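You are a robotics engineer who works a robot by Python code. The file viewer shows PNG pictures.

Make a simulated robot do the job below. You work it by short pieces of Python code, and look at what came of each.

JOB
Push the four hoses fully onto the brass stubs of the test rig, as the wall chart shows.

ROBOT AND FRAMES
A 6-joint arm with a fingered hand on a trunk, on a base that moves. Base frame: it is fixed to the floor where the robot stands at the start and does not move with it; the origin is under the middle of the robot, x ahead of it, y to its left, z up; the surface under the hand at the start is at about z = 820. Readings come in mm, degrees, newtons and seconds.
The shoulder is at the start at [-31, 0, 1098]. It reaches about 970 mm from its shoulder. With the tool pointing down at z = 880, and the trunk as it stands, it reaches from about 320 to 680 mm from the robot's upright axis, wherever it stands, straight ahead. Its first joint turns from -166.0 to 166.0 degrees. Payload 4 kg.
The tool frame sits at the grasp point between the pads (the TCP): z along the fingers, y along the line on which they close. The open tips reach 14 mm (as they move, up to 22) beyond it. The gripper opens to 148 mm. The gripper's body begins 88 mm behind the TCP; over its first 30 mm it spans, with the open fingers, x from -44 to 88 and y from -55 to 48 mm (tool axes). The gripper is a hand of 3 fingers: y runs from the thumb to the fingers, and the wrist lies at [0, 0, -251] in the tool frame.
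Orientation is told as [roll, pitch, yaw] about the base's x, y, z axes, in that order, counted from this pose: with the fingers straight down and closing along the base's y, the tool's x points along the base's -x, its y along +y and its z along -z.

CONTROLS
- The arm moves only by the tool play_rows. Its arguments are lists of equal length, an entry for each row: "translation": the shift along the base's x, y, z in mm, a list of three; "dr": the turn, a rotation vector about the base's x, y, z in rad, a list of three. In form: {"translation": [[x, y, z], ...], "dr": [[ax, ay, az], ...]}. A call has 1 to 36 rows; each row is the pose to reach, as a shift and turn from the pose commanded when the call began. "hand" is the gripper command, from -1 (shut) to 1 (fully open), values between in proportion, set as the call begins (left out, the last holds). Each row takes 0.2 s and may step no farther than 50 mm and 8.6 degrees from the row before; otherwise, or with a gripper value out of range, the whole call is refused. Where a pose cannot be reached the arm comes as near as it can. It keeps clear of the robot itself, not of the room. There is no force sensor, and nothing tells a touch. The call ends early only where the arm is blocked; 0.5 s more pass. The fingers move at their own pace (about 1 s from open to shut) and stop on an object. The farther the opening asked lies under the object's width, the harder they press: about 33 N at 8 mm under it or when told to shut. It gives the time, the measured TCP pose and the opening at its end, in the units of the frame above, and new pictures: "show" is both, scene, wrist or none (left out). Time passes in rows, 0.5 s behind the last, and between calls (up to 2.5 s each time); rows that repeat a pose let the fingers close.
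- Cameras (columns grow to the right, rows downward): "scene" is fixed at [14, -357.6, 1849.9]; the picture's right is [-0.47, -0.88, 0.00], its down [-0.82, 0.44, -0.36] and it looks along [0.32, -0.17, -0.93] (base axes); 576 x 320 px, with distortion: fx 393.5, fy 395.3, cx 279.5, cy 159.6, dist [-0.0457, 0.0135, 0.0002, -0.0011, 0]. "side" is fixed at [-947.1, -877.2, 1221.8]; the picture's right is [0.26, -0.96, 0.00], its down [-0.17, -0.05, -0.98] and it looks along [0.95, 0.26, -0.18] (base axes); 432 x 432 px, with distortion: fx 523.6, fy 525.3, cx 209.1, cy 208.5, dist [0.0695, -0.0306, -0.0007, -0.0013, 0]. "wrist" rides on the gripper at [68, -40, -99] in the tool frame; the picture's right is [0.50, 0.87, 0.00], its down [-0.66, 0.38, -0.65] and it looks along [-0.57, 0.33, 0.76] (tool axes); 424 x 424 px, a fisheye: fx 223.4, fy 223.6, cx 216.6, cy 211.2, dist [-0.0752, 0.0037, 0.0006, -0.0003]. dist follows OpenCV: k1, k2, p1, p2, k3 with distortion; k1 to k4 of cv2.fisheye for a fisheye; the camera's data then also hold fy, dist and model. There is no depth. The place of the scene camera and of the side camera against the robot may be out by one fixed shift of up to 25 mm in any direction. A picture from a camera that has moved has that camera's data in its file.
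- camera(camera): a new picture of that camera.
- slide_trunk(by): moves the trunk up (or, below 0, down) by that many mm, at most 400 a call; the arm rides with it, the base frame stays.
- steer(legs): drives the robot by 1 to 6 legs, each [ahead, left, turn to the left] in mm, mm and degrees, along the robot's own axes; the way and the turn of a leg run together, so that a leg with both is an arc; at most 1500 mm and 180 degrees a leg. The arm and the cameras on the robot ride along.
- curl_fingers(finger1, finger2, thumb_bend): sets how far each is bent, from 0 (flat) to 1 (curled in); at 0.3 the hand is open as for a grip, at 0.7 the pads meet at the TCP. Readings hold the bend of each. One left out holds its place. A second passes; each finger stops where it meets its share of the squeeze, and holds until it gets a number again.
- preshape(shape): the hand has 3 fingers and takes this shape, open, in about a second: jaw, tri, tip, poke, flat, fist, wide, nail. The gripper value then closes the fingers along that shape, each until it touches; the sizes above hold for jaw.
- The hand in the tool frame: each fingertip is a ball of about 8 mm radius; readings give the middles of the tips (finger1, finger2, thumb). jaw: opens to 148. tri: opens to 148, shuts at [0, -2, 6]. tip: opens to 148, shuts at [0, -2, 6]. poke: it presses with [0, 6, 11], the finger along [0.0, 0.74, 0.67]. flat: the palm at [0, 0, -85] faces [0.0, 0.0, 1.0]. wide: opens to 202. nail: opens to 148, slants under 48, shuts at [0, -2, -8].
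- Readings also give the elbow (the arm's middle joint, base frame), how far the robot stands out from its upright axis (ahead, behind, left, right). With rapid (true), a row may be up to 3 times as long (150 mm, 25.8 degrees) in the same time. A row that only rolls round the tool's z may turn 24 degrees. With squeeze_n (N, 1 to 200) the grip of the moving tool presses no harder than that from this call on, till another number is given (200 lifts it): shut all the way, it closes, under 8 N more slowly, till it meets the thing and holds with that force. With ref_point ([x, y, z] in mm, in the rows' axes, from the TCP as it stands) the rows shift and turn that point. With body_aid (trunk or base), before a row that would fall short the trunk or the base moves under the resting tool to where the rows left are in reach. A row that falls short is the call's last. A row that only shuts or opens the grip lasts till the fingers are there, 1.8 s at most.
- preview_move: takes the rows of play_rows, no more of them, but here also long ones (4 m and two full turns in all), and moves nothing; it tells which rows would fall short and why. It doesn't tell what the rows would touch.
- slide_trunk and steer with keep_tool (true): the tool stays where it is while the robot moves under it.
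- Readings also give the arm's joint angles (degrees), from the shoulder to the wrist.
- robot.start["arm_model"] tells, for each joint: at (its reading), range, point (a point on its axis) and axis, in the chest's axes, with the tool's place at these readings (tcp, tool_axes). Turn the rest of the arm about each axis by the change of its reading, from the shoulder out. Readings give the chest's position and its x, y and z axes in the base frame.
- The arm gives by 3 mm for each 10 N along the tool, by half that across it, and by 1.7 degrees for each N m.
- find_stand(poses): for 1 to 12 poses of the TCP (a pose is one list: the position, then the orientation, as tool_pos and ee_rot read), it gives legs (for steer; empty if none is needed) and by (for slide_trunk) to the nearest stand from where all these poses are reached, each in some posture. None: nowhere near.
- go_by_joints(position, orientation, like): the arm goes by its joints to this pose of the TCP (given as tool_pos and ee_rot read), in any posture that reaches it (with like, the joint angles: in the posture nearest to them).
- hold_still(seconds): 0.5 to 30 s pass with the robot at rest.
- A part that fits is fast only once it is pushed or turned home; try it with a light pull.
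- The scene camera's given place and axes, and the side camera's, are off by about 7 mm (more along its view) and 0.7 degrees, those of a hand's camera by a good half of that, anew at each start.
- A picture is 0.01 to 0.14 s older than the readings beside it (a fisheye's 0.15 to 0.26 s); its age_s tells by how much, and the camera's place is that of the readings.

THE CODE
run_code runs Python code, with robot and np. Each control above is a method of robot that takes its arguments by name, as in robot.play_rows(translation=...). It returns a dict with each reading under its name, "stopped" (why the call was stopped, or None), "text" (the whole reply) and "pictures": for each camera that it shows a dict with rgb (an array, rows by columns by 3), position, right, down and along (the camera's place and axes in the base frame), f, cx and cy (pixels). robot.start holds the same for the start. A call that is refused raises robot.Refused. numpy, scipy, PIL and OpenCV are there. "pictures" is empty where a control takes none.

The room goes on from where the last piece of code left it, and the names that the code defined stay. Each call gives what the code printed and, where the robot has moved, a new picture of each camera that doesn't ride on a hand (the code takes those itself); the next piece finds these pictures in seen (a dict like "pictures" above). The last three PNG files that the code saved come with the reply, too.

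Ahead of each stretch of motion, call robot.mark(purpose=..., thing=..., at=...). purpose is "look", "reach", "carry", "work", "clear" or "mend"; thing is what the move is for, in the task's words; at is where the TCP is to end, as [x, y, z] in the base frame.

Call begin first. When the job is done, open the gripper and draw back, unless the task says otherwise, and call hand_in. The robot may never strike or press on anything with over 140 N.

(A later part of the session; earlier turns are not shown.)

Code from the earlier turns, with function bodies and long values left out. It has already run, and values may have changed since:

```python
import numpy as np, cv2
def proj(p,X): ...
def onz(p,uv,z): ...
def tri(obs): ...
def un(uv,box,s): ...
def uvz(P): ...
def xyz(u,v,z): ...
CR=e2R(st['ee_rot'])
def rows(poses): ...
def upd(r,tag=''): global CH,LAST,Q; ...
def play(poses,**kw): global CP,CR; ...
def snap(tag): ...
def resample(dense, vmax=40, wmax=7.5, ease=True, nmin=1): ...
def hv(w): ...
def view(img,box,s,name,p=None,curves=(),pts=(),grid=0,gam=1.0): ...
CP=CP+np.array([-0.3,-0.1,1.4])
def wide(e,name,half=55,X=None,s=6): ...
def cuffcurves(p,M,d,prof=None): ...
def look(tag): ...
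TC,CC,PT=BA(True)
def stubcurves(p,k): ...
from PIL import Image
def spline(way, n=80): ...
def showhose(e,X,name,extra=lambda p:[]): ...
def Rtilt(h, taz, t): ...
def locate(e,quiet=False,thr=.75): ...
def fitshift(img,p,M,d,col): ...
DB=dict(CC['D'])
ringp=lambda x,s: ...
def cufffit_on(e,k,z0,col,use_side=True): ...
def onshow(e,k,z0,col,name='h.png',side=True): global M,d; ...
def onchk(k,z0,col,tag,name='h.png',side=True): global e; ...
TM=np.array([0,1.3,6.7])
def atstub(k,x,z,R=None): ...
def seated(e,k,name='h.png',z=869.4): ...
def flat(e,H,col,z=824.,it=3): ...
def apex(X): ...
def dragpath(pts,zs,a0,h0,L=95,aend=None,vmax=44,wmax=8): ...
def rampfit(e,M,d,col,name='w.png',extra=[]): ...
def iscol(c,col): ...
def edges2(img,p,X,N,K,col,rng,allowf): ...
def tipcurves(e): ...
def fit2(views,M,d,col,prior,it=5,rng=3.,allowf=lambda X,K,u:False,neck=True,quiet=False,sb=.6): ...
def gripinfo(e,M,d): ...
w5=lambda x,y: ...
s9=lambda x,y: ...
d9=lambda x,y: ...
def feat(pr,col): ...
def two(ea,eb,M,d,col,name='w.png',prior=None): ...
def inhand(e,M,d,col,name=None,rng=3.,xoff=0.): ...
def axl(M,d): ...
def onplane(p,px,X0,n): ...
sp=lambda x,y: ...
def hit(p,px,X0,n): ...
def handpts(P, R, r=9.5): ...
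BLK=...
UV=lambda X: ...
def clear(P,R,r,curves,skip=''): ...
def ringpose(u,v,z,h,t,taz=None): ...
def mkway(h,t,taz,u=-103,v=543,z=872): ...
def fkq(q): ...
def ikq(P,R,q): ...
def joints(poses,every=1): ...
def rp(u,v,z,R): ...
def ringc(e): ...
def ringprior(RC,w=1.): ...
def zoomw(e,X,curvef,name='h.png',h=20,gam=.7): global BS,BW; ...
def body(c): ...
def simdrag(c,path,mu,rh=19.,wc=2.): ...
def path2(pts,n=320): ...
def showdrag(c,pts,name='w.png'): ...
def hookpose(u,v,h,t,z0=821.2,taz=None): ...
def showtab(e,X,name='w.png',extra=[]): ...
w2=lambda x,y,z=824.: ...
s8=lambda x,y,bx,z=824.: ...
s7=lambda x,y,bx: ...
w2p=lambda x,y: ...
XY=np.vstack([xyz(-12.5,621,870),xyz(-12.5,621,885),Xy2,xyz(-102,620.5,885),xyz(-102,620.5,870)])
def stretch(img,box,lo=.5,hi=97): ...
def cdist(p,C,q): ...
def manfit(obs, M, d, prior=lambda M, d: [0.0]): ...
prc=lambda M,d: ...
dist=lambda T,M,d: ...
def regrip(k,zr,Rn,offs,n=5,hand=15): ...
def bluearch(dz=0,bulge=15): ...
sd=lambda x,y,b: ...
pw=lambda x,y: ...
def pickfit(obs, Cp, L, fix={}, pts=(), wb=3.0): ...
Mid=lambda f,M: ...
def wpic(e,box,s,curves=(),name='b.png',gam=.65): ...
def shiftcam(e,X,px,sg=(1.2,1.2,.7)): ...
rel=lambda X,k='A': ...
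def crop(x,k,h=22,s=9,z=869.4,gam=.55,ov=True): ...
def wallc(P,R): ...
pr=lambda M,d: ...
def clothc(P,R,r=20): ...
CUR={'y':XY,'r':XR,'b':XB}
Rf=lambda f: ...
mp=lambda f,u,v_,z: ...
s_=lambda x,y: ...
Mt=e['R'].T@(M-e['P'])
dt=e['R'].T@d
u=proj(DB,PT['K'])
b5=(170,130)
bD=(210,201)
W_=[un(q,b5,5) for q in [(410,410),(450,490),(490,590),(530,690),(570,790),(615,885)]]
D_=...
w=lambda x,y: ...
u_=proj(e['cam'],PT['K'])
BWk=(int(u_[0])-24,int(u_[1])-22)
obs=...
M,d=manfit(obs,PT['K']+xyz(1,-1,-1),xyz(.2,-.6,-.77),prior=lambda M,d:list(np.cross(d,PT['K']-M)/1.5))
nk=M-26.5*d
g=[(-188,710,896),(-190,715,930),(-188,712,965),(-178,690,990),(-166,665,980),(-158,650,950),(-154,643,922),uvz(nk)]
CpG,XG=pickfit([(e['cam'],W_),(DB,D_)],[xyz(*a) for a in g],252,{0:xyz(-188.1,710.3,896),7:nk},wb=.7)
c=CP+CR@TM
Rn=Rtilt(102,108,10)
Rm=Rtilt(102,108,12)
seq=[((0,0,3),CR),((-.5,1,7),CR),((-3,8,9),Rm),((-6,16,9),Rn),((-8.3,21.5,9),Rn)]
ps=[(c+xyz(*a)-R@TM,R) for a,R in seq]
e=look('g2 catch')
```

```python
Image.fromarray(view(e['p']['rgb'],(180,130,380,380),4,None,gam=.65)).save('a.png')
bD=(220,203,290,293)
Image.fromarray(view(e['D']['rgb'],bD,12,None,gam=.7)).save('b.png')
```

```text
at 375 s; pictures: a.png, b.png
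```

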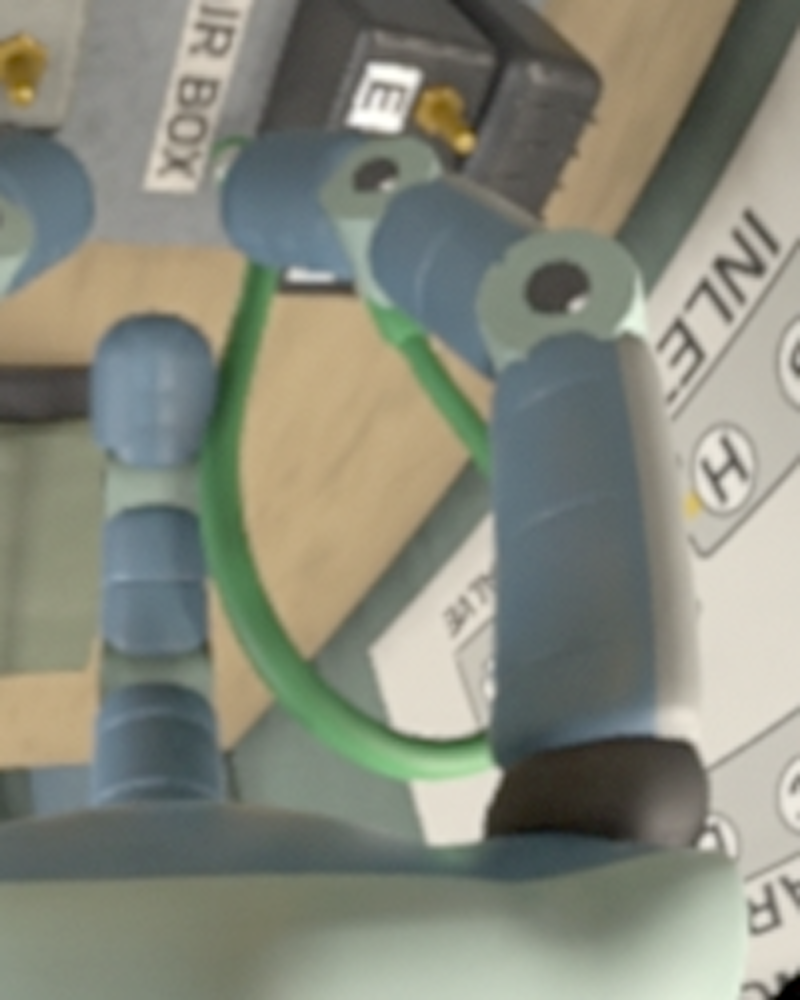

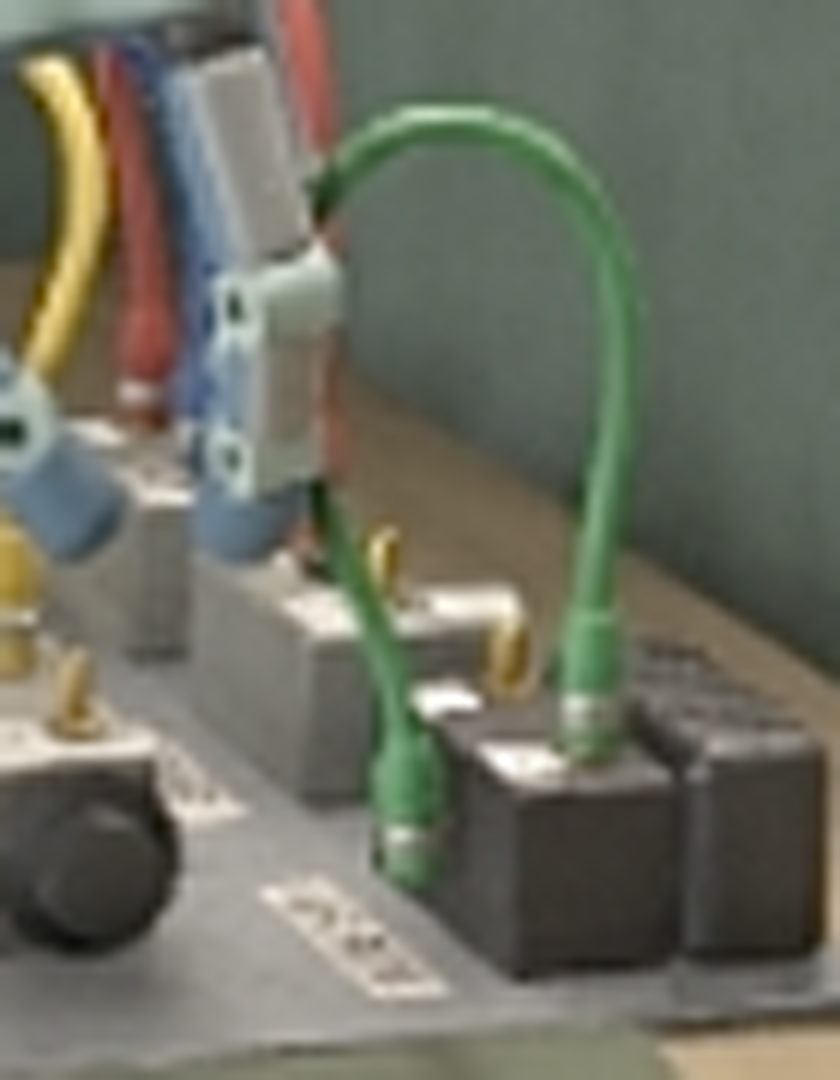

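```python
b4=(180,130)
W_=[un(q,b4,4) for q in [(262,270),(245,340),(228,420),(222,490),(235,570),(265,645),(315,710),(380,752),(440,762),(485,750),(485,460),(440,400)]]
D_=[un(q,bD,12) for q in [(385,660),(350,570),(320,495),(325,195),(380,135),(450,115),(530,140),(590,210),(620,310),(615,430),(597,560)]]
mo,res=tri([(e['cam'],un((237,160),b4,4)),(DB,un((408,873),bD,12))]); print('mouth',uvz(mo),res)
g=[(-188,710,896),(-187,714,930),(-182,705,962),(-175,680,980),(-170,655,965),(-170,650,930),(-175,665,895),uvz(mo)+[0,-1,26.5]]
CpG,XG=pickfit([(e['cam'],W_),(DB,D_)],[xyz(*a) for a in g],252,{0:xyz(-188.1,710.3,896),7:mo+xyz(0,-1,26.5)},[(DB,un((402,740),bD,12),-1)],wb=.7)
print(UV(CpG).round(0).tolist()); print(UV(XG[-28::2]).round(1).tolist())
print('ring',uvz(ringc(e)),[uvz(t).round(0).tolist() for t in e['P']+e['tips']@e['R'].T],clear(e['P'],e['R'],19,{'g':XG,'y':XY}))
showhose(e,XG,'a.png')
```

```text
mouth [-179.9  678.2  843.1] [array([-0.9, -0.5]), array([ 0.4, -0.2])]
rms px 0.10 len 254
[[-188.0, 710.0, 896.0], [-190.0, 712.0, 916.0], [-185.0, 716.0, 951.0], [-184.0, 688.0, 989.0], [-182.0, 667.0, 986.0], [-181.0, 653.0, 938.0], [-175.0, 670.0, 893.0], [-180.0, 677.0, 870.0]]
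[[-181.4, 652.7, 939.7], [-180.7, 653.8, 933.9], [-179.8, 655.2, 928.3], [-178.7, 657.0, 923.0], [-177.7, 659.0, 917.8], [-176.6, 661.1, 912.8], [-175.7, 663.4, 907.8], [-175.1, 665.6, 902.9], [-174.7, 667.7, 898.0], [-174.8, 669.8, 893.0], [-175.4, 671.6, 887.9], [-176.4, 673.3, 882.7], [-177.6, 674.8, 877.5], [-179.1, 676.3, 872.2]]
ring [-154.3  640.7  914. ] [[-141.0, 655.0, 917.0], [-174.0, 645.0, 915.0], [-148.0, 622.0, 910.0]] {'g': (-2, 'f21'), 'y': (25, 'cam'), 'rig': (19, 'th0', 'K')}
box (336, 146) s 12.00
box (218, 199) s 7.69
box (196, 171) s 3.70
at 375 s; pictures: a.png
```

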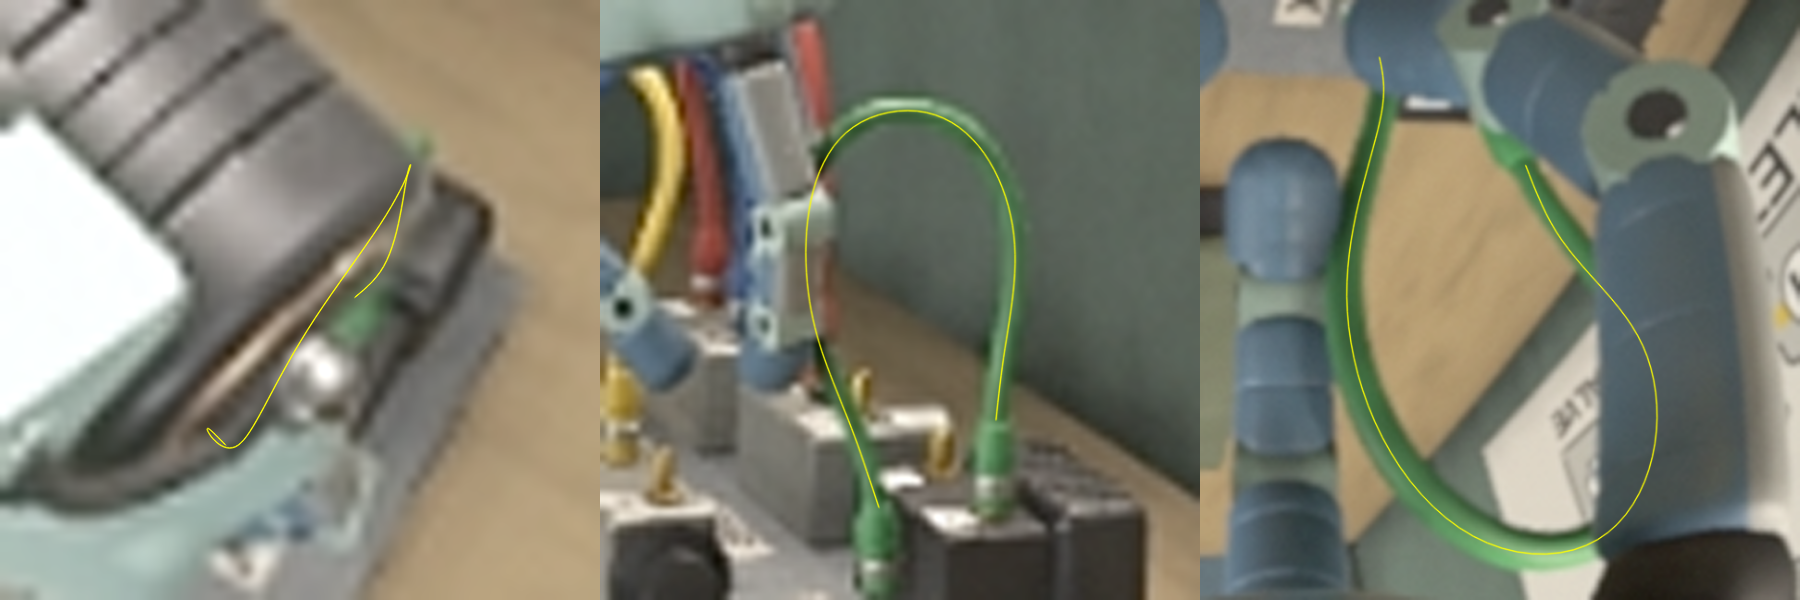

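```python
CUR['g']=XG
way=[(CP,CR)]+[ringpose(*a) for a in [(-163,630,908,108,14,118),(-182,634,896,119,22,131),(-187,650,882,126,27,136)]]
ps=resample(spline(way,120),vmax=18,wmax=6)
J=joints(ps).round(0)
for (P,R),j in zip(ps,J): print(uvz(P+R@TM).round(0),j,clear(P,R,19,{'g':XG,'y':XY}))
for z in (871,873):
    P,R=ringpose(-180,676,z,126,27,136); print(clear(P,R,18,{'g':XG[:-10],'y':XY}),clear(P,R,10,{'g':XG[:-10],'y':XY}))
t,d=rows(ps); print(robot.preview_move(translation=t,dr=d)['text'])
```

```text
[-158.  638.  912.] [71. 45. 74. 12. 47. -1.] {'g': (2, 'f21'), 'y': (31, 'cam'), 'rig': (18, 'th0', 'K')}
[-161.  631.  909.] [72. 44. 79. 16. 42. -9.] {'g': (9, 'f21'), 'y': (30, 'f11'), 'rig': (17, 'th0', 'K')}
[-169.  629.  905.] [ 74.  43.  83.  22.  37. -20.] {'g': (16, 'f21'), 'y': (34, 'f11'), 'rig': (18, 'th0', 'K')}
[-178.  631.  899.] [ 76.  43.  85.  30.  34. -33.] {'g': (15, 'f10'), 'y': (40, 'f11'), 'rig': (18, 'th0', 'valve')}
[-185.  638.  892.] [ 77.  44.  86.  38.  33. -46.] {'g': (10, 'f10'), 'y': (45, 'f12'), 'rig': (10, 'th0', 'valve')}
[-187.  646.  885.] [ 78.  46.  85.  44.  32. -56.] {'g': (6, 'f10'), 'y': (46, 'f12'), 'rig': (2, 'th0', 'valve')}
[-187.  650.  882.] [ 78.  47.  85.  47.  32. -60.] {'g': (4, 'f10'), 'y': (47, 'f12'), 'rig': (-1, 'th0', 'valve')}
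{'g': (-6, 'palm'), 'y': (39, 'cam'), 'rig': (-4, 'th1', 'valve')} {'g': (-6, 'palm'), 'y': (39, 'cam'), 'rig': (-1, 'f20', 'air')}
{'g': (-7, 'palm'), 'y': (39, 'cam'), 'rig': (-2, 'th1', 'valve')} {'g': (-7, 'palm'), 'y': (39, 'cam'), 'rig': (1, 'f20', 'air')}
every row is in reach
fingertips at the last pose, as now bent (base frame): [[194.0, -649.0, 888.0], [167.0, -669.0, 885.0], [165.0, -637.0, 873.0]]
at 375 s; pictures: scene, side
```

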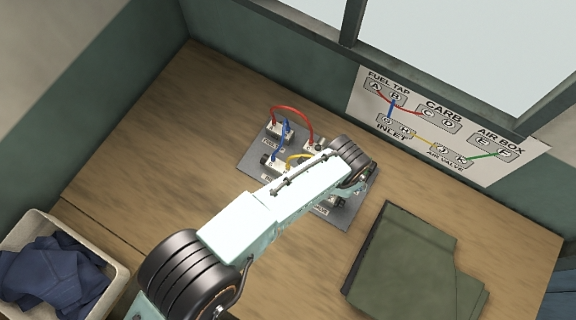

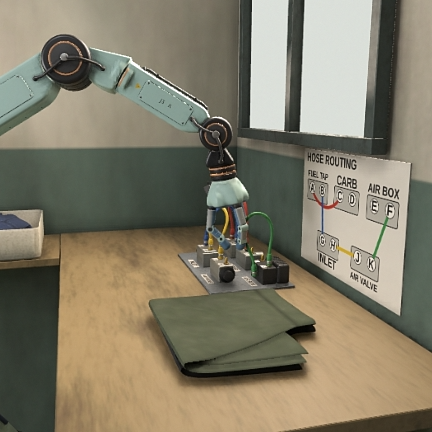

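```python
way=[(CP,CR)]+[ringpose(*a) for a in [(-163,630,908,108,14,118),(-183,633,897,119,22,131),(-189,646,886,126,27,136)]]
ps=resample(spline(way,120),vmax=18,wmax=6)
robot.mark(purpose='mend',thing='free end of the green hose, which slipped off stub K',at=ringpose(-180,676,873,126,27,136)[0].round(0).tolist())
r=play(ps+[ps[-1]]*3)
e=look('g3 pre'); locate(e); print(uvz(ringc(e)))
Image.fromarray(view(e['p']['rgb'],(170,110,330,310),5,None,e['cam'],[(XG,1)],gam=.65)).save('a.png')
bD=(220,233,290,293)
Image.fromarray(np.hstack([view(e['D']['rgb'],bD,14,None,gam=.7),view(e['S']['rgb'],(330,155,390,215),14,None,gam=.7)])).save('b.png')
```

```text
t=376.7 stop=None pos=[ 170.9 -648.1  891.3] err=[ 1.9 -0.4 -0.1] rot_err=[-0.2  0.  -0.2] q=[ 78.6  45.7   0.   85.7  47.5  31.8 -60.5] w=23.7 bend=[0.64, 0.64, 0.64] tips=[[17.1, 10.1, 5.6], [-16.7, 11.1, 6.8], [-0.2, -20.1, 6.0]] chest=[-60.4, -0.6, 1104.2]
snap 186 g3 pre cam in tool [  66.8  -40.8 -100.7]
locate ['tC', 'tE', 'tJ', 'tK', 'l3', 'l5', 'l6'] shift [0.53, 0.07, 0.55, 0.04, -0.09, 0.03] res 0.3 vs cmd [ 1.1 -0.4  1.2]
[-188.   644.6  887.3]
at 377 s; pictures: scene, side, a.png, b.png
```

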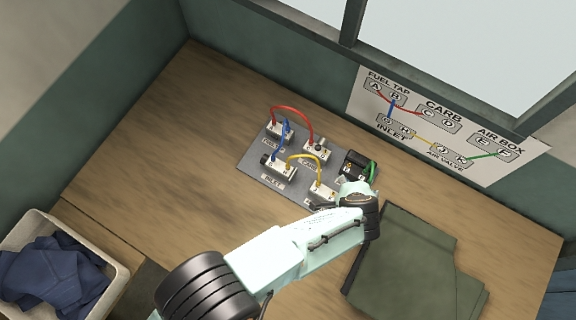

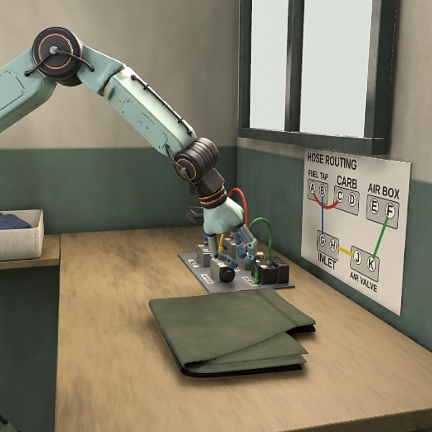

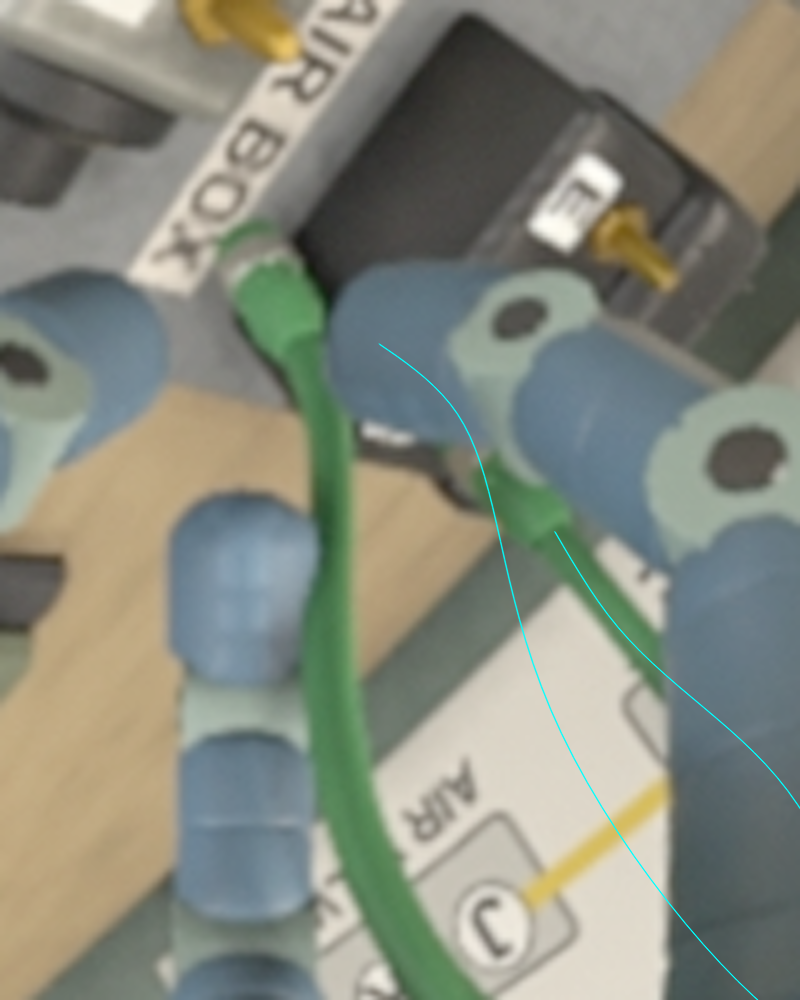

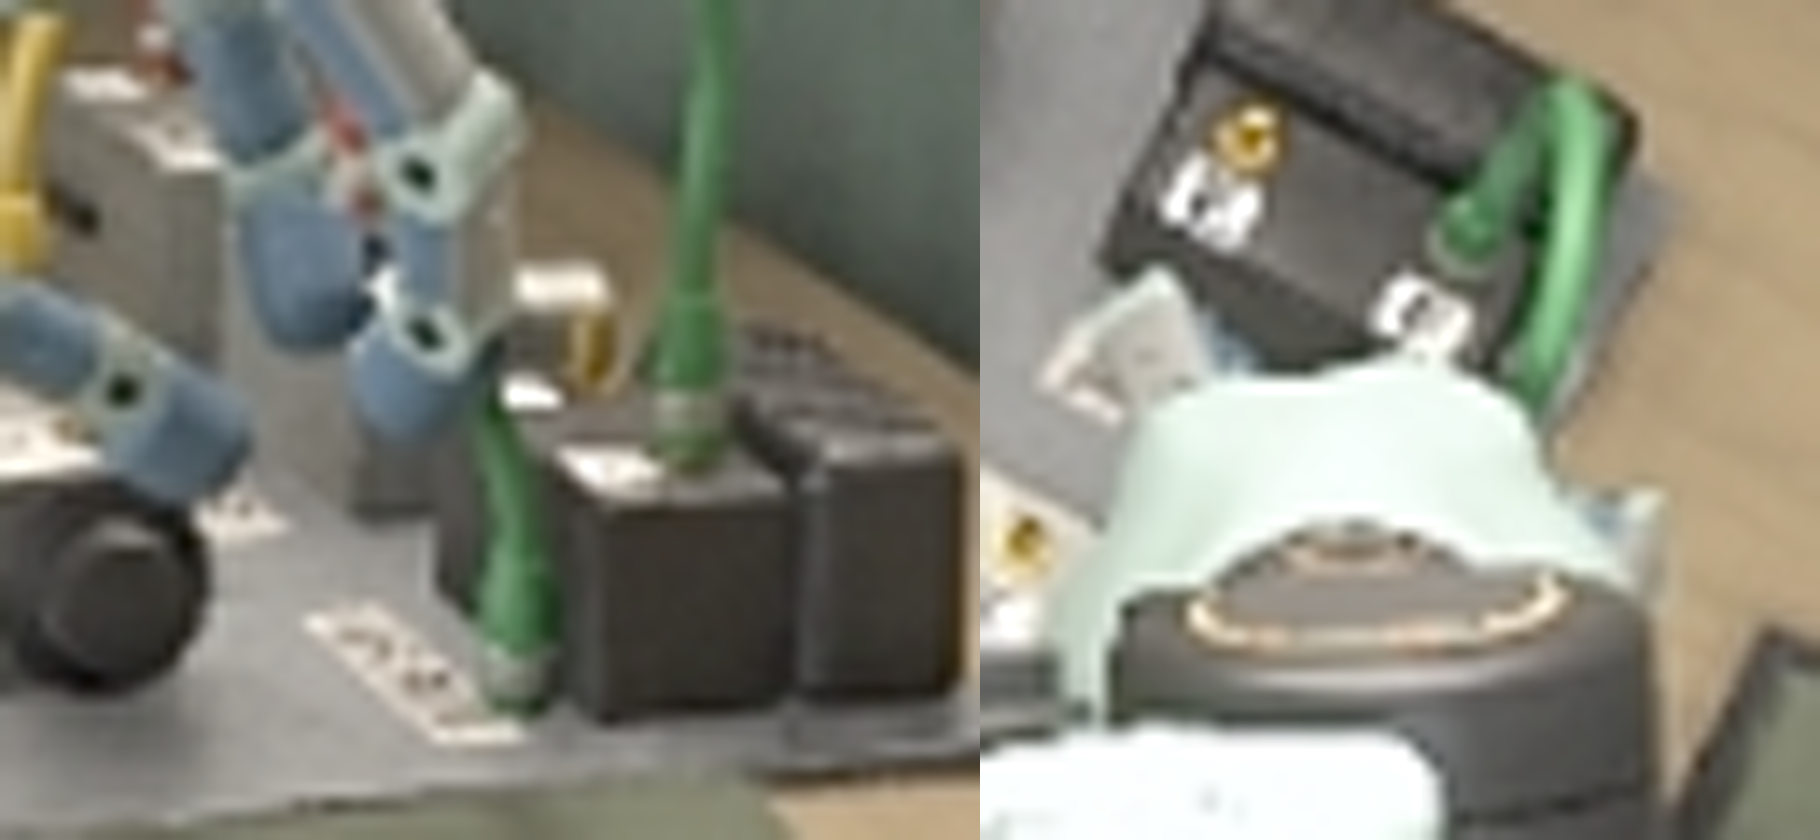

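```python
b5=(170,110)
mo,res=tri([(e['cam'],un((252,250),b5,5)),(DB,un((518,700),bD,14))]); print('mouth',uvz(mo),res)
nk,res=tri([(e['cam'],un((303,345),b5,5)),(DB,un((520,555),bD,14))]); print('neck',uvz(nk),res)
W_=[un(q,b5,5) for q in [(325,410),(333,500),(332,600),(335,720),(360,830),(400,920),(450,995),(600,595),(650,665)]]
D_=[un(q,bD,14) for q in [(505,470),(485,400),(700,200),(712,80)]]
S_=[un((x-980,y),(330,155),14) for x,y in [(1490,190),(1540,125),(1585,110),(1580,220),(1555,330),(1530,400)]]
g=[(-188,710,896),(-188,713,930),(-194,703,960),(-200,678,975),(-203,655,960),(-202,648,925),(-198,660,888),uvz(nk)]
CpG,XG=pickfit([(e['cam'],W_),(DB,D_),(CC['S'],S_)],[xyz(*a) for a in g],252,{0:xyz(-188.1,710.3,896),7:nk},wb=.7)
print(UV(CpG).round(0).tolist()); print(UV(XG[-24::2]).round(1).tolist())
print('ring',uvz(ringc(e)),[uvz(t).round(0).tolist() for t in e['P']+e['tips']@e['R'].T],clear(e['P'],e['R'],19,{'g':XG,'y':XY}))
# box corner
for nm_,qd,qw in (('top corner',(597,503),(362,440)),):
    X,res=tri([(DB,un(qd,bD,14)),(e['cam'],un(qw,b5,5))]); print(nm_,uvz(X),res)
print(uvz(onz(DB,un((597,503),bD,14),867)),uvz(onz(DB,un((597,722),bD,14),827)))
showhose(e,XG,'a.png')
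```

```text
mouth [-188.9  682.1  828.5] [array([-0.7, -0.5]), array([ 0.3, -0.3])]
neck [-191.7  680.6  853.7] [array([-0.5, -0.4]), array([ 0.2, -0.2])]
rms px 0.19 len 252
[[-188.0, 710.0, 896.0], [-189.0, 713.0, 931.0], [-191.0, 712.0, 964.0], [-202.0, 685.0, 973.0], [-209.0, 657.0, 966.0], [-209.0, 657.0, 921.0], [-195.0, 674.0, 877.0], [-192.0, 681.0, 854.0]]
[[-206.9, 660.0, 911.2], [-205.2, 662.0, 906.1], [-203.4, 663.9, 901.2], [-201.4, 665.9, 896.5], [-199.5, 667.8, 891.8], [-197.7, 669.8, 887.1], [-196.0, 671.6, 882.4], [-194.7, 673.5, 877.5], [-193.6, 675.2, 872.4], [-192.8, 676.8, 867.2], [-192.2, 678.4, 861.9], [-191.8, 680.0, 856.5]]
ring [-188.   644.6  887.3] [[-171.0, 651.0, 893.0], [-204.0, 656.0, 890.0], [-189.0, 626.0, 878.0]] {'g': (-1, 'f21'), 'y': (47, 'f12'), 'rig': (4, 'th0', 'valve')}
top corner [-198.9  691.7  865.1] [array([ 0.5, -0.8]), array([-2. , -1.6])]
[-210.4  685.8  867. ] [-200.2  690.8  827. ]
box (337, 146) s 10.71
box (221, 207) s 7.69
box (193, 164) s 3.53
at 377 s; pictures: a.png
```

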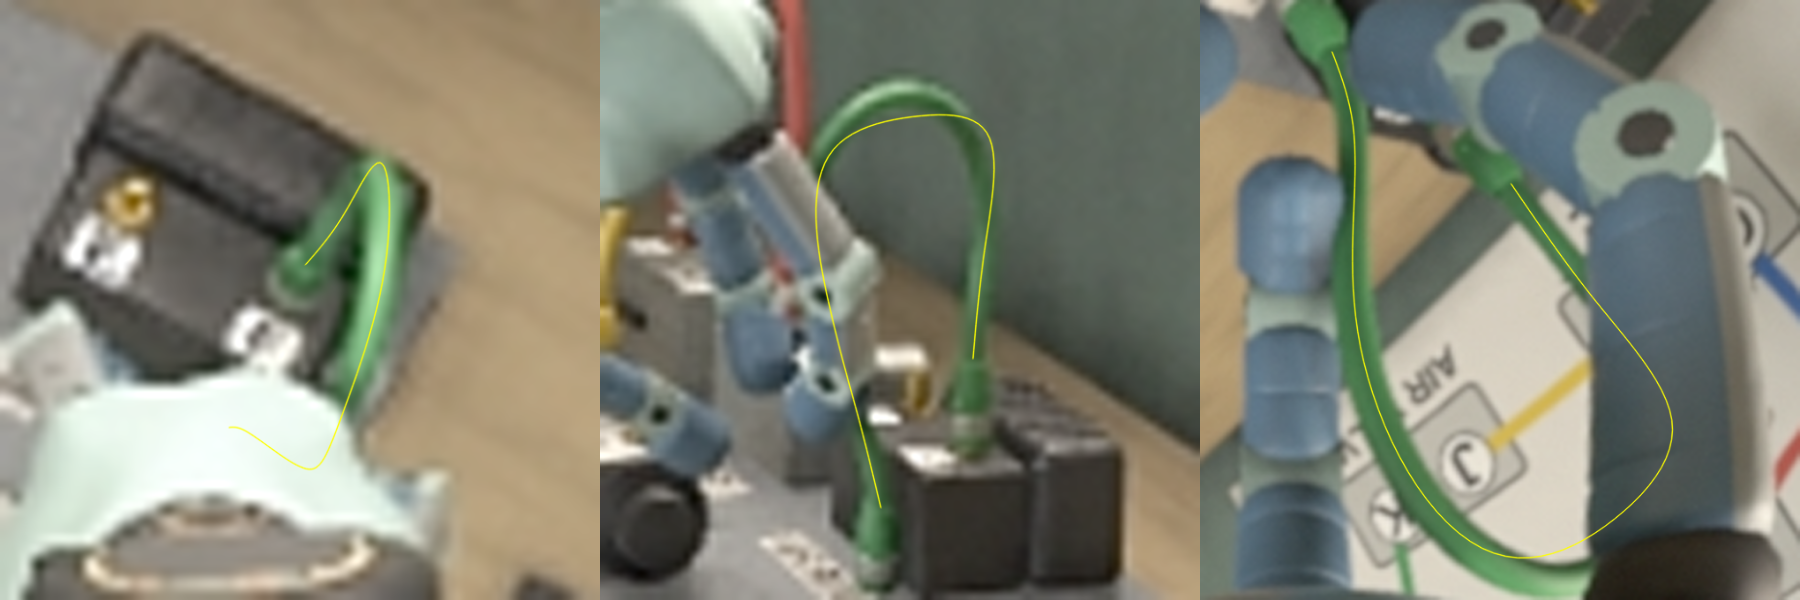

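```python
BLK['air']=(-199,-127,691,745); BLK['valve']=(-167,-85,597,636)
way=[(CP,CR)]+[ringpose(*a) for a in [(-197.5,650,883,130,27,138),(-199,662,878,134,27,140),(-197,673,875,136,27,141)]]
ps=resample(spline(way,120),vmax=11,wmax=6)
for P,R in ps: print(uvz(P+R@TM).round(0),clear(P,R,19,{'g':XG,'y':XY}))
r=play(ps+[ps[-1]]*2)
e=look('g3 at'); locate(e); print(uvz(ringc(e)))
Image.fromarray(view(e['p']['rgb'],(160,100,320,300),5,None,e['cam'],[(XG,1)],gam=.65)).save('a.png')
Image.fromarray(np.hstack([view(e['D']['rgb'],bD,14,None,gam=.7),view(e['S']['rgb'],(330,155,390,215),14,None,gam=.7)])).save('b.png')
```

```text
[-192.  647.  885.] {'g': (2, 'f21'), 'y': (51, 'f12'), 'rig': (20, 'th0', 'valve')}
[-197.  649.  883.] {'g': (4, 'f20'), 'y': (55, 'f12'), 'rig': (23, 'f10', 'valve')}
[-199.  656.  880.] {'g': (5, 'f20'), 'y': (58, 'f12'), 'rig': (25, 'f10', 'valve')}
[-199.  664.  877.] {'g': (3, 'palm'), 'y': (59, 'f12'), 'rig': (17, 'f20', 'air')}
[-198.  670.  876.] {'g': (-1, 'palm'), 'y': (60, 'f12'), 'rig': (12, 'f20', 'air')}
[-197.  673.  875.] {'g': (-3, 'palm'), 'y': (60, 'f12'), 'rig': (10, 'f20', 'air')}
t=378.5 stop=None pos=[ 175.6 -674.   880.5] err=[-0.2  1.3  0.1] rot_err=[-0.2  0.1 -0. ] q=[ 79.   51.3   0.   76.1  44.5  36.8 -66.4] w=23.7 bend=[0.64, 0.64, 0.64] tips=[[17.1, 10.1, 5.6], [-16.7, 11.1, 6.8], [-0.2, -20.1, 6.0]] chest=[-60.5, -0.6, 1104.1]
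snap 187 g3 at cam in tool [ 67.6 -38.7 -99.7]
locate ['tD', 'tE', 'l3', 'l4', 'l5'] shift [0.94, 0.24, 1.17, -0.01, 0.01, 0.01] res 0.2 vs cmd [ 1.3 -1.2  2.3]
[-196.   670.8  877.3]
at 379 s; pictures: scene, side, a.png, b.png
```

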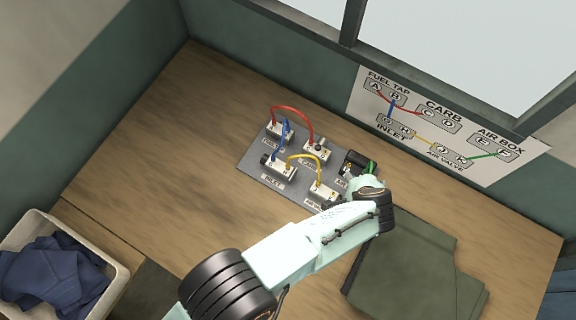

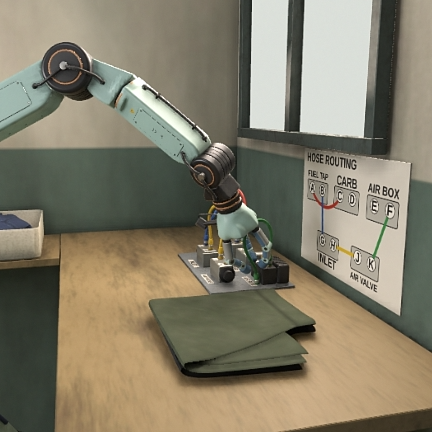

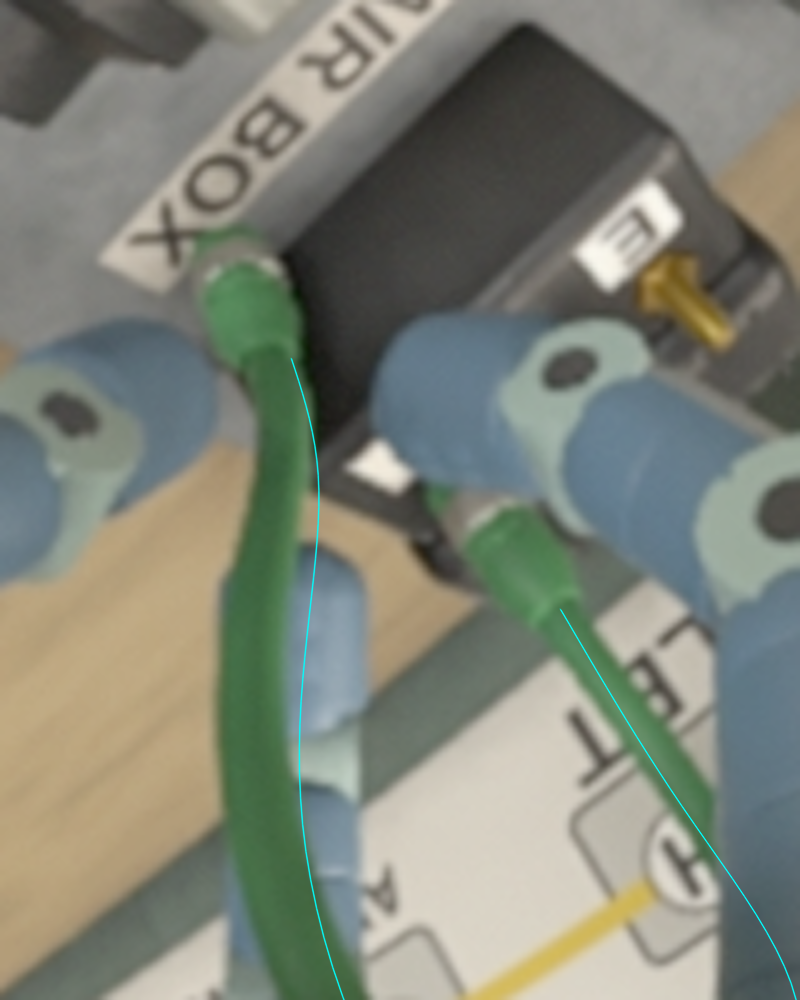

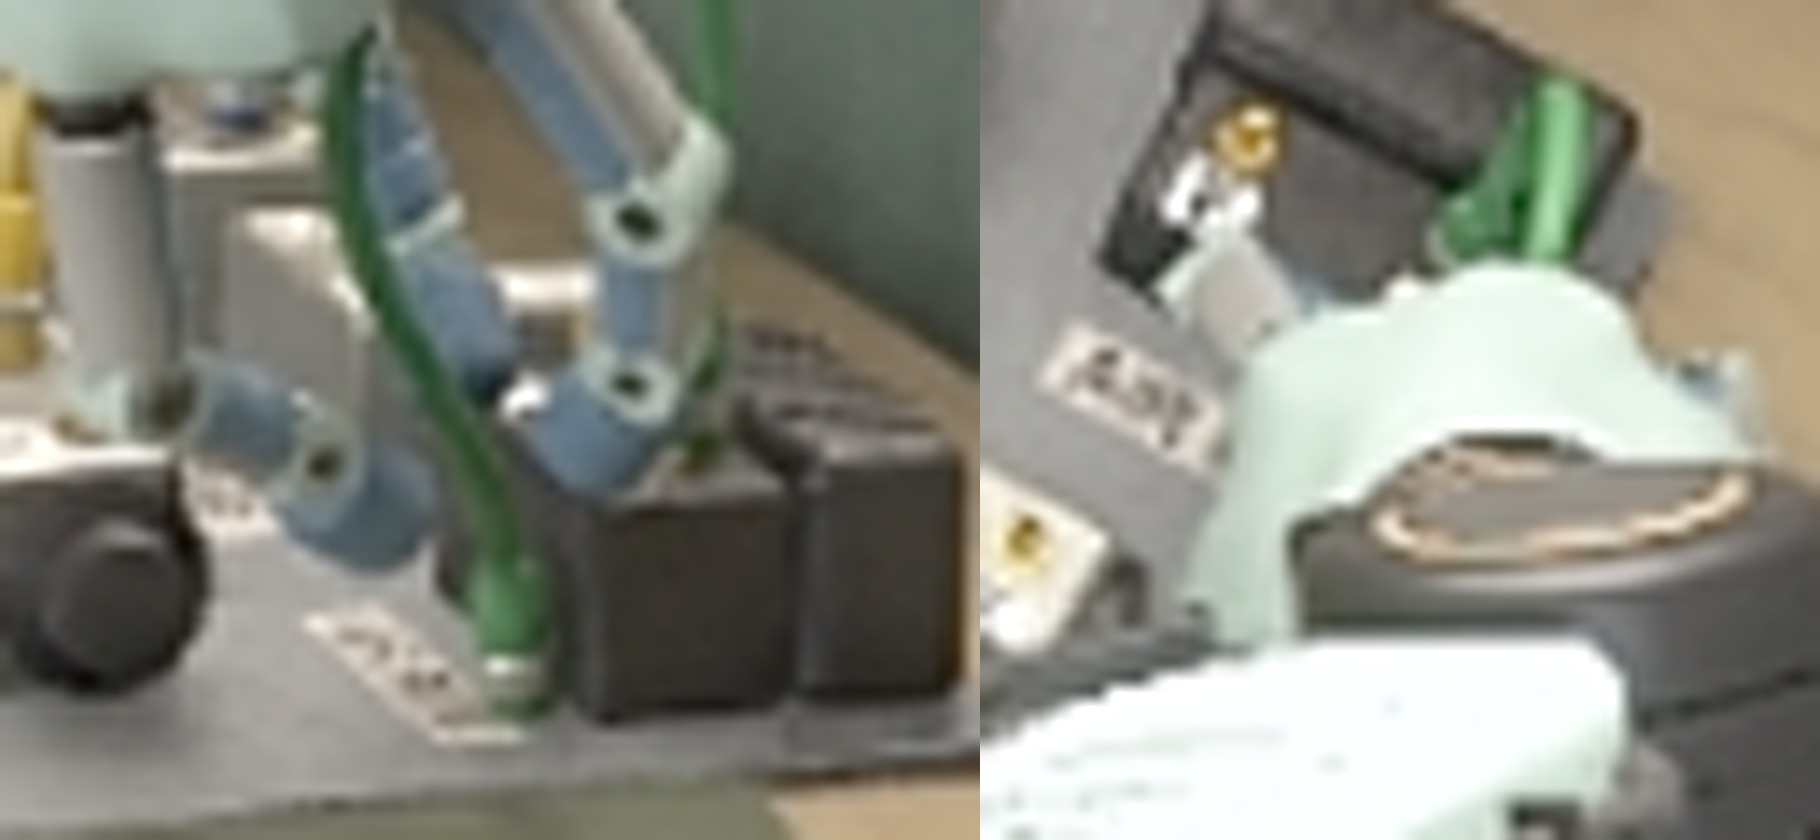

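```python
r=play([(CP,CR)],hand=hv(10))
way=[(CP,CR)]+[ringpose(*a) for a in [(-197.5,668.5,866,139,30,143),(-197,668,854,141,33,145)]]
ps=resample(spline(way,60),vmax=9,wmax=5)
print([clear(P,R,12.5,{'y':XY}) for P,R in ps[-2:]])
r=play(ps+[ps[-1]]*2)
e=look('g3 slid'); locate(e); print(uvz(ringc(e)))
Image.fromarray(view(e['p']['rgb'],(170,130,280,260),8,None,gam=.65)).save('a.png')
Image.fromarray(view(e['D']['rgb'],(235,255,275,290),25,None,gam=.65)).save('b.png')
```

```text
t=379.8 stop=None pos=[ 175.5 -674.   880.4] err=[-0.3  1.3  0. ] rot_err=[-0.2  0.1 -0. ] q=[ 79.   51.3   0.   76.2  44.6  36.8 -66.4] w=12.0 bend=[0.7, 0.7, 0.67] tips=[[9.1, 4.6, 3.8], [-7.6, 5.0, 3.6], [0.0, -10.2, 4.2]] chest=[-60.4, -0.6, 1104.2]
[{'y': (58, 'f12'), 'rig': (9, 'f20', 'air')}, {'y': (58, 'f12'), 'rig': (9, 'f20', 'air')}]
t=381.7 stop=None pos=[ 171.6 -669.8  863.6] err=[-0.9  1.2  4.7] rot_err=[-0.6 -0.3 -0.1] q=[ 81.   52.5   0.   80.7  62.1  35.6 -89.3] w=10.6 bend=[0.69, 0.7, 0.68] tips=[[8.8, 6.8, 4.2], [-8.4, 6.3, 4.3], [1.4, -11.0, 5.2]] chest=[-61.2, 0.3, 1102.7]
snap 188 g3 slid cam in tool [ 67.9 -38.9 -98.2]
locate ['tD', 'tE', 'tJ', 'tK'] shift [1.27, -0.07, 0.82, -0.02, -0.09, 0.16] res 0.3 vs cmd [ 0.6 -1.1  5.6]
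[-196.3  665.1  861.1]
at 382 s; pictures: scene, side, a.png, b.png
```

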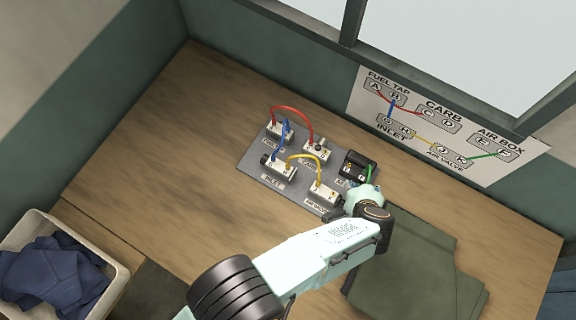

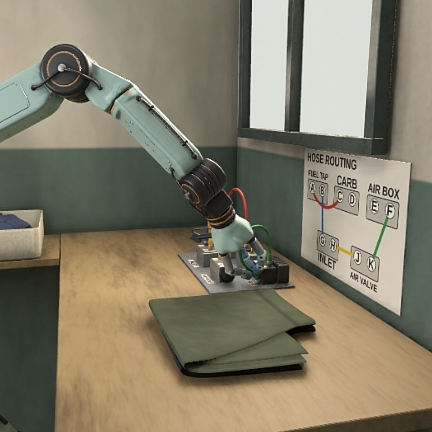

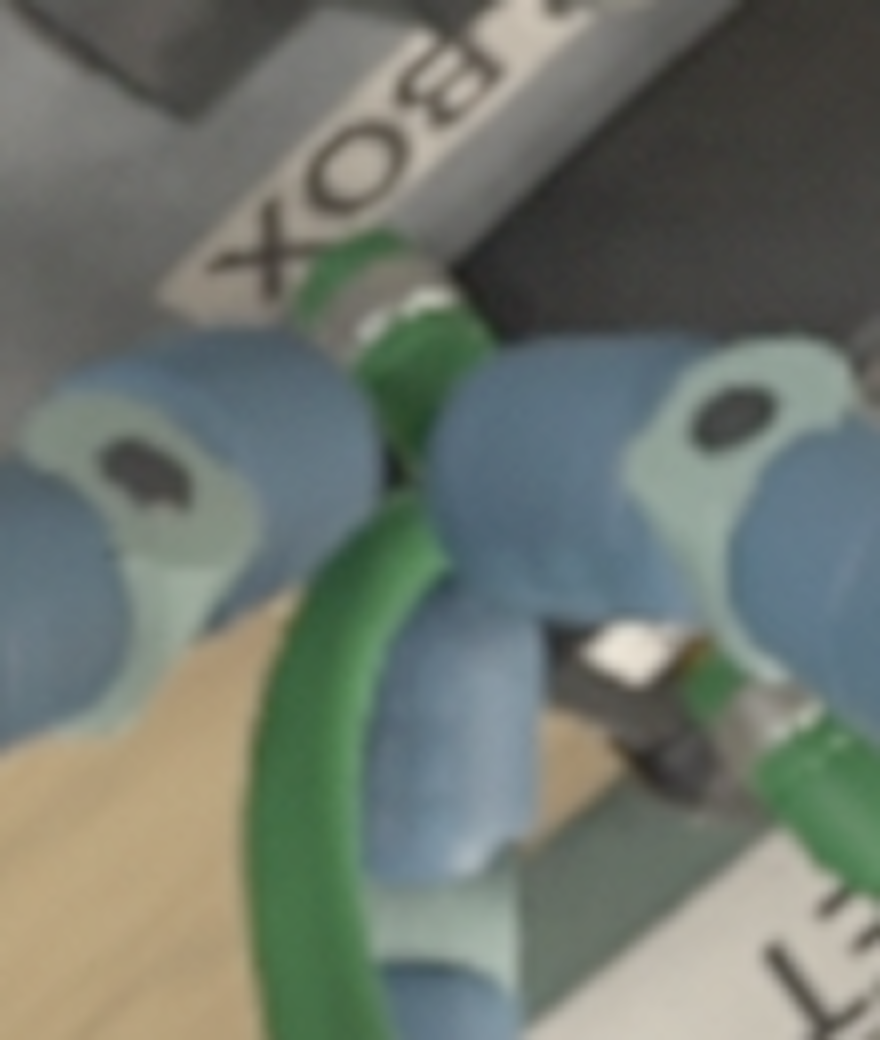

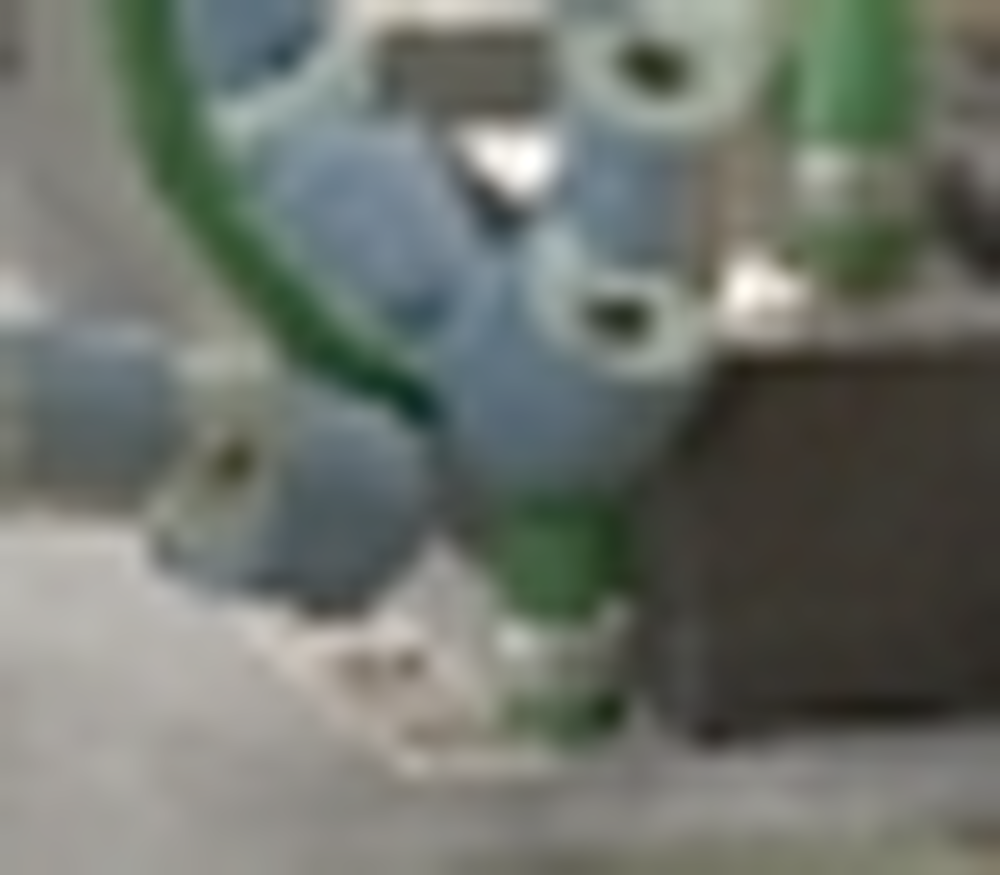

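```python
import inspect
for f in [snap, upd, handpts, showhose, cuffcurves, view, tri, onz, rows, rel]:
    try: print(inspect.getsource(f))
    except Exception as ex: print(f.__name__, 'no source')
e=look('g3 now'); locate(e); print(uvz(ringc(e)), e['tips'], TM, Mt, dt)
print(e.keys())
Image.fromarray(view(e['p']['rgb'],(0,0,424,424),2,None,gam=.7)).save('a.png')
wide(e,'b.png',half=50,X=xyz(-180,670,860),s=7)
```

```text
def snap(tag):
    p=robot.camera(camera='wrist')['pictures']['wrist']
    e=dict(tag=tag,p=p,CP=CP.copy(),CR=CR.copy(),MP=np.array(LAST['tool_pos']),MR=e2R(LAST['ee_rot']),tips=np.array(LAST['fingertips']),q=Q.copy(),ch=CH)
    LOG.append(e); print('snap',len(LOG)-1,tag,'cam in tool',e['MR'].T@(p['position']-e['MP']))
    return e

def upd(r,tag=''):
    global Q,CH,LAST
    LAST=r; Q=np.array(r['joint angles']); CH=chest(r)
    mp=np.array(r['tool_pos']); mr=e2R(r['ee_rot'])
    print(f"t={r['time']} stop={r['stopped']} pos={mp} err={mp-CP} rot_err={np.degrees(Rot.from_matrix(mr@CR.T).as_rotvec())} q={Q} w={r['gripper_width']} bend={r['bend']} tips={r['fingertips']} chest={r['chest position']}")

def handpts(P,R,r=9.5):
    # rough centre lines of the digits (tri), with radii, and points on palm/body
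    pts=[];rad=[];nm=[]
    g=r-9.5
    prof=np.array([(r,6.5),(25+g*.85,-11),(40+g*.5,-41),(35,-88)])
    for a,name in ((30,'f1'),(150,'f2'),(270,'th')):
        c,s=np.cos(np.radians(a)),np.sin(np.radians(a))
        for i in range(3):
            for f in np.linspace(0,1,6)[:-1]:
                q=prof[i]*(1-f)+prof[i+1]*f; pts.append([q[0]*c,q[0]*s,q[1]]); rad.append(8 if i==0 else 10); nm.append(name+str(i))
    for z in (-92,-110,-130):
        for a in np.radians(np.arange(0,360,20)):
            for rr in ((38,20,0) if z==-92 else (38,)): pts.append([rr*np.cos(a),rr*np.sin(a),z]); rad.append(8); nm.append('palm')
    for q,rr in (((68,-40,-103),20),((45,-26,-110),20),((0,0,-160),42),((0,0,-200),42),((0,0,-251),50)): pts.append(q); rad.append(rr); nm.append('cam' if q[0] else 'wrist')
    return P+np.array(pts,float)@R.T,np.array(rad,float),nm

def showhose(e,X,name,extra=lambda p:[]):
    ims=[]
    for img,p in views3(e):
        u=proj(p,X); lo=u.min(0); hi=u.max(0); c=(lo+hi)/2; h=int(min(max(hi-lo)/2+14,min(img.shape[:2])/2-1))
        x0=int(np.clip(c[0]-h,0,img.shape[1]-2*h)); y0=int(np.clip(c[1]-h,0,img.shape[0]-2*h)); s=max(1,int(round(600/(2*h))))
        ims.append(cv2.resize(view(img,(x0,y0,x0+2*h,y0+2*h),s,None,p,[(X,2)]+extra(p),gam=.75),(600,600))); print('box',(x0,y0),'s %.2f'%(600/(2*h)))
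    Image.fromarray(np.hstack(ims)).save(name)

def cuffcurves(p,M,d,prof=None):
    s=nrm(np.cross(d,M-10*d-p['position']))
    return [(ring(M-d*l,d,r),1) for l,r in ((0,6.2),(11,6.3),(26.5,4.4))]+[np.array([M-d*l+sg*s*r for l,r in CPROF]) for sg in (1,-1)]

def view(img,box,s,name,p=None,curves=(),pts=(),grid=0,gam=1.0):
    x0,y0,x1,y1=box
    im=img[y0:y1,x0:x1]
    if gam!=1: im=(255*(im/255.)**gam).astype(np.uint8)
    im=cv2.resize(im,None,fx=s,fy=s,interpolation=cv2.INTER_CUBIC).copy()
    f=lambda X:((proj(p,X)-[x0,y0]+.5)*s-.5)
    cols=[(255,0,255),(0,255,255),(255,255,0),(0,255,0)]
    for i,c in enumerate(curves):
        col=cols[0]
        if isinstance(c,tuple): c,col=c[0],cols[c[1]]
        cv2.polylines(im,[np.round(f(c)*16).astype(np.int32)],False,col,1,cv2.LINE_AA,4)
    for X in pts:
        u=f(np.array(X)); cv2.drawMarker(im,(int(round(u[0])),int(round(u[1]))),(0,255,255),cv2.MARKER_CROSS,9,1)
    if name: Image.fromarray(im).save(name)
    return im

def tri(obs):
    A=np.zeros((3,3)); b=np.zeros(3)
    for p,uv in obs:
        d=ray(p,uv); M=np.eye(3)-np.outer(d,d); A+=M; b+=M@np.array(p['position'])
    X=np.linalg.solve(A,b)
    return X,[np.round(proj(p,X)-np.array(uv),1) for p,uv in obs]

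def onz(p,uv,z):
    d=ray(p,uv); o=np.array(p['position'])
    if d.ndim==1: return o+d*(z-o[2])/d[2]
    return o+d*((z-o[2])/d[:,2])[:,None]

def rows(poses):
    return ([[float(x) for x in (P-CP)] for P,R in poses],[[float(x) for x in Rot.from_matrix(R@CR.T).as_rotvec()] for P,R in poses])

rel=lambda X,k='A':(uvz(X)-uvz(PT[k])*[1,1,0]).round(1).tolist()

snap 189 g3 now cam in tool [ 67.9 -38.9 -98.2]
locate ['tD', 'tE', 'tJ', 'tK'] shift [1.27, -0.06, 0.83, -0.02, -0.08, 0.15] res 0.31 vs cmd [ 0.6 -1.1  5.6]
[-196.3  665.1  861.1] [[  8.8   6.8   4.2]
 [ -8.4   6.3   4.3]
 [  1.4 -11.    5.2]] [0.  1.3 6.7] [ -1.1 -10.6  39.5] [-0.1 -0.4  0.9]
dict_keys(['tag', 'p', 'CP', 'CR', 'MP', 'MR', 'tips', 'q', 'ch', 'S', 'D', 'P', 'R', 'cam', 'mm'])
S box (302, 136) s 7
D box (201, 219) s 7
at 382 s; pictures: a.png, b.png
```

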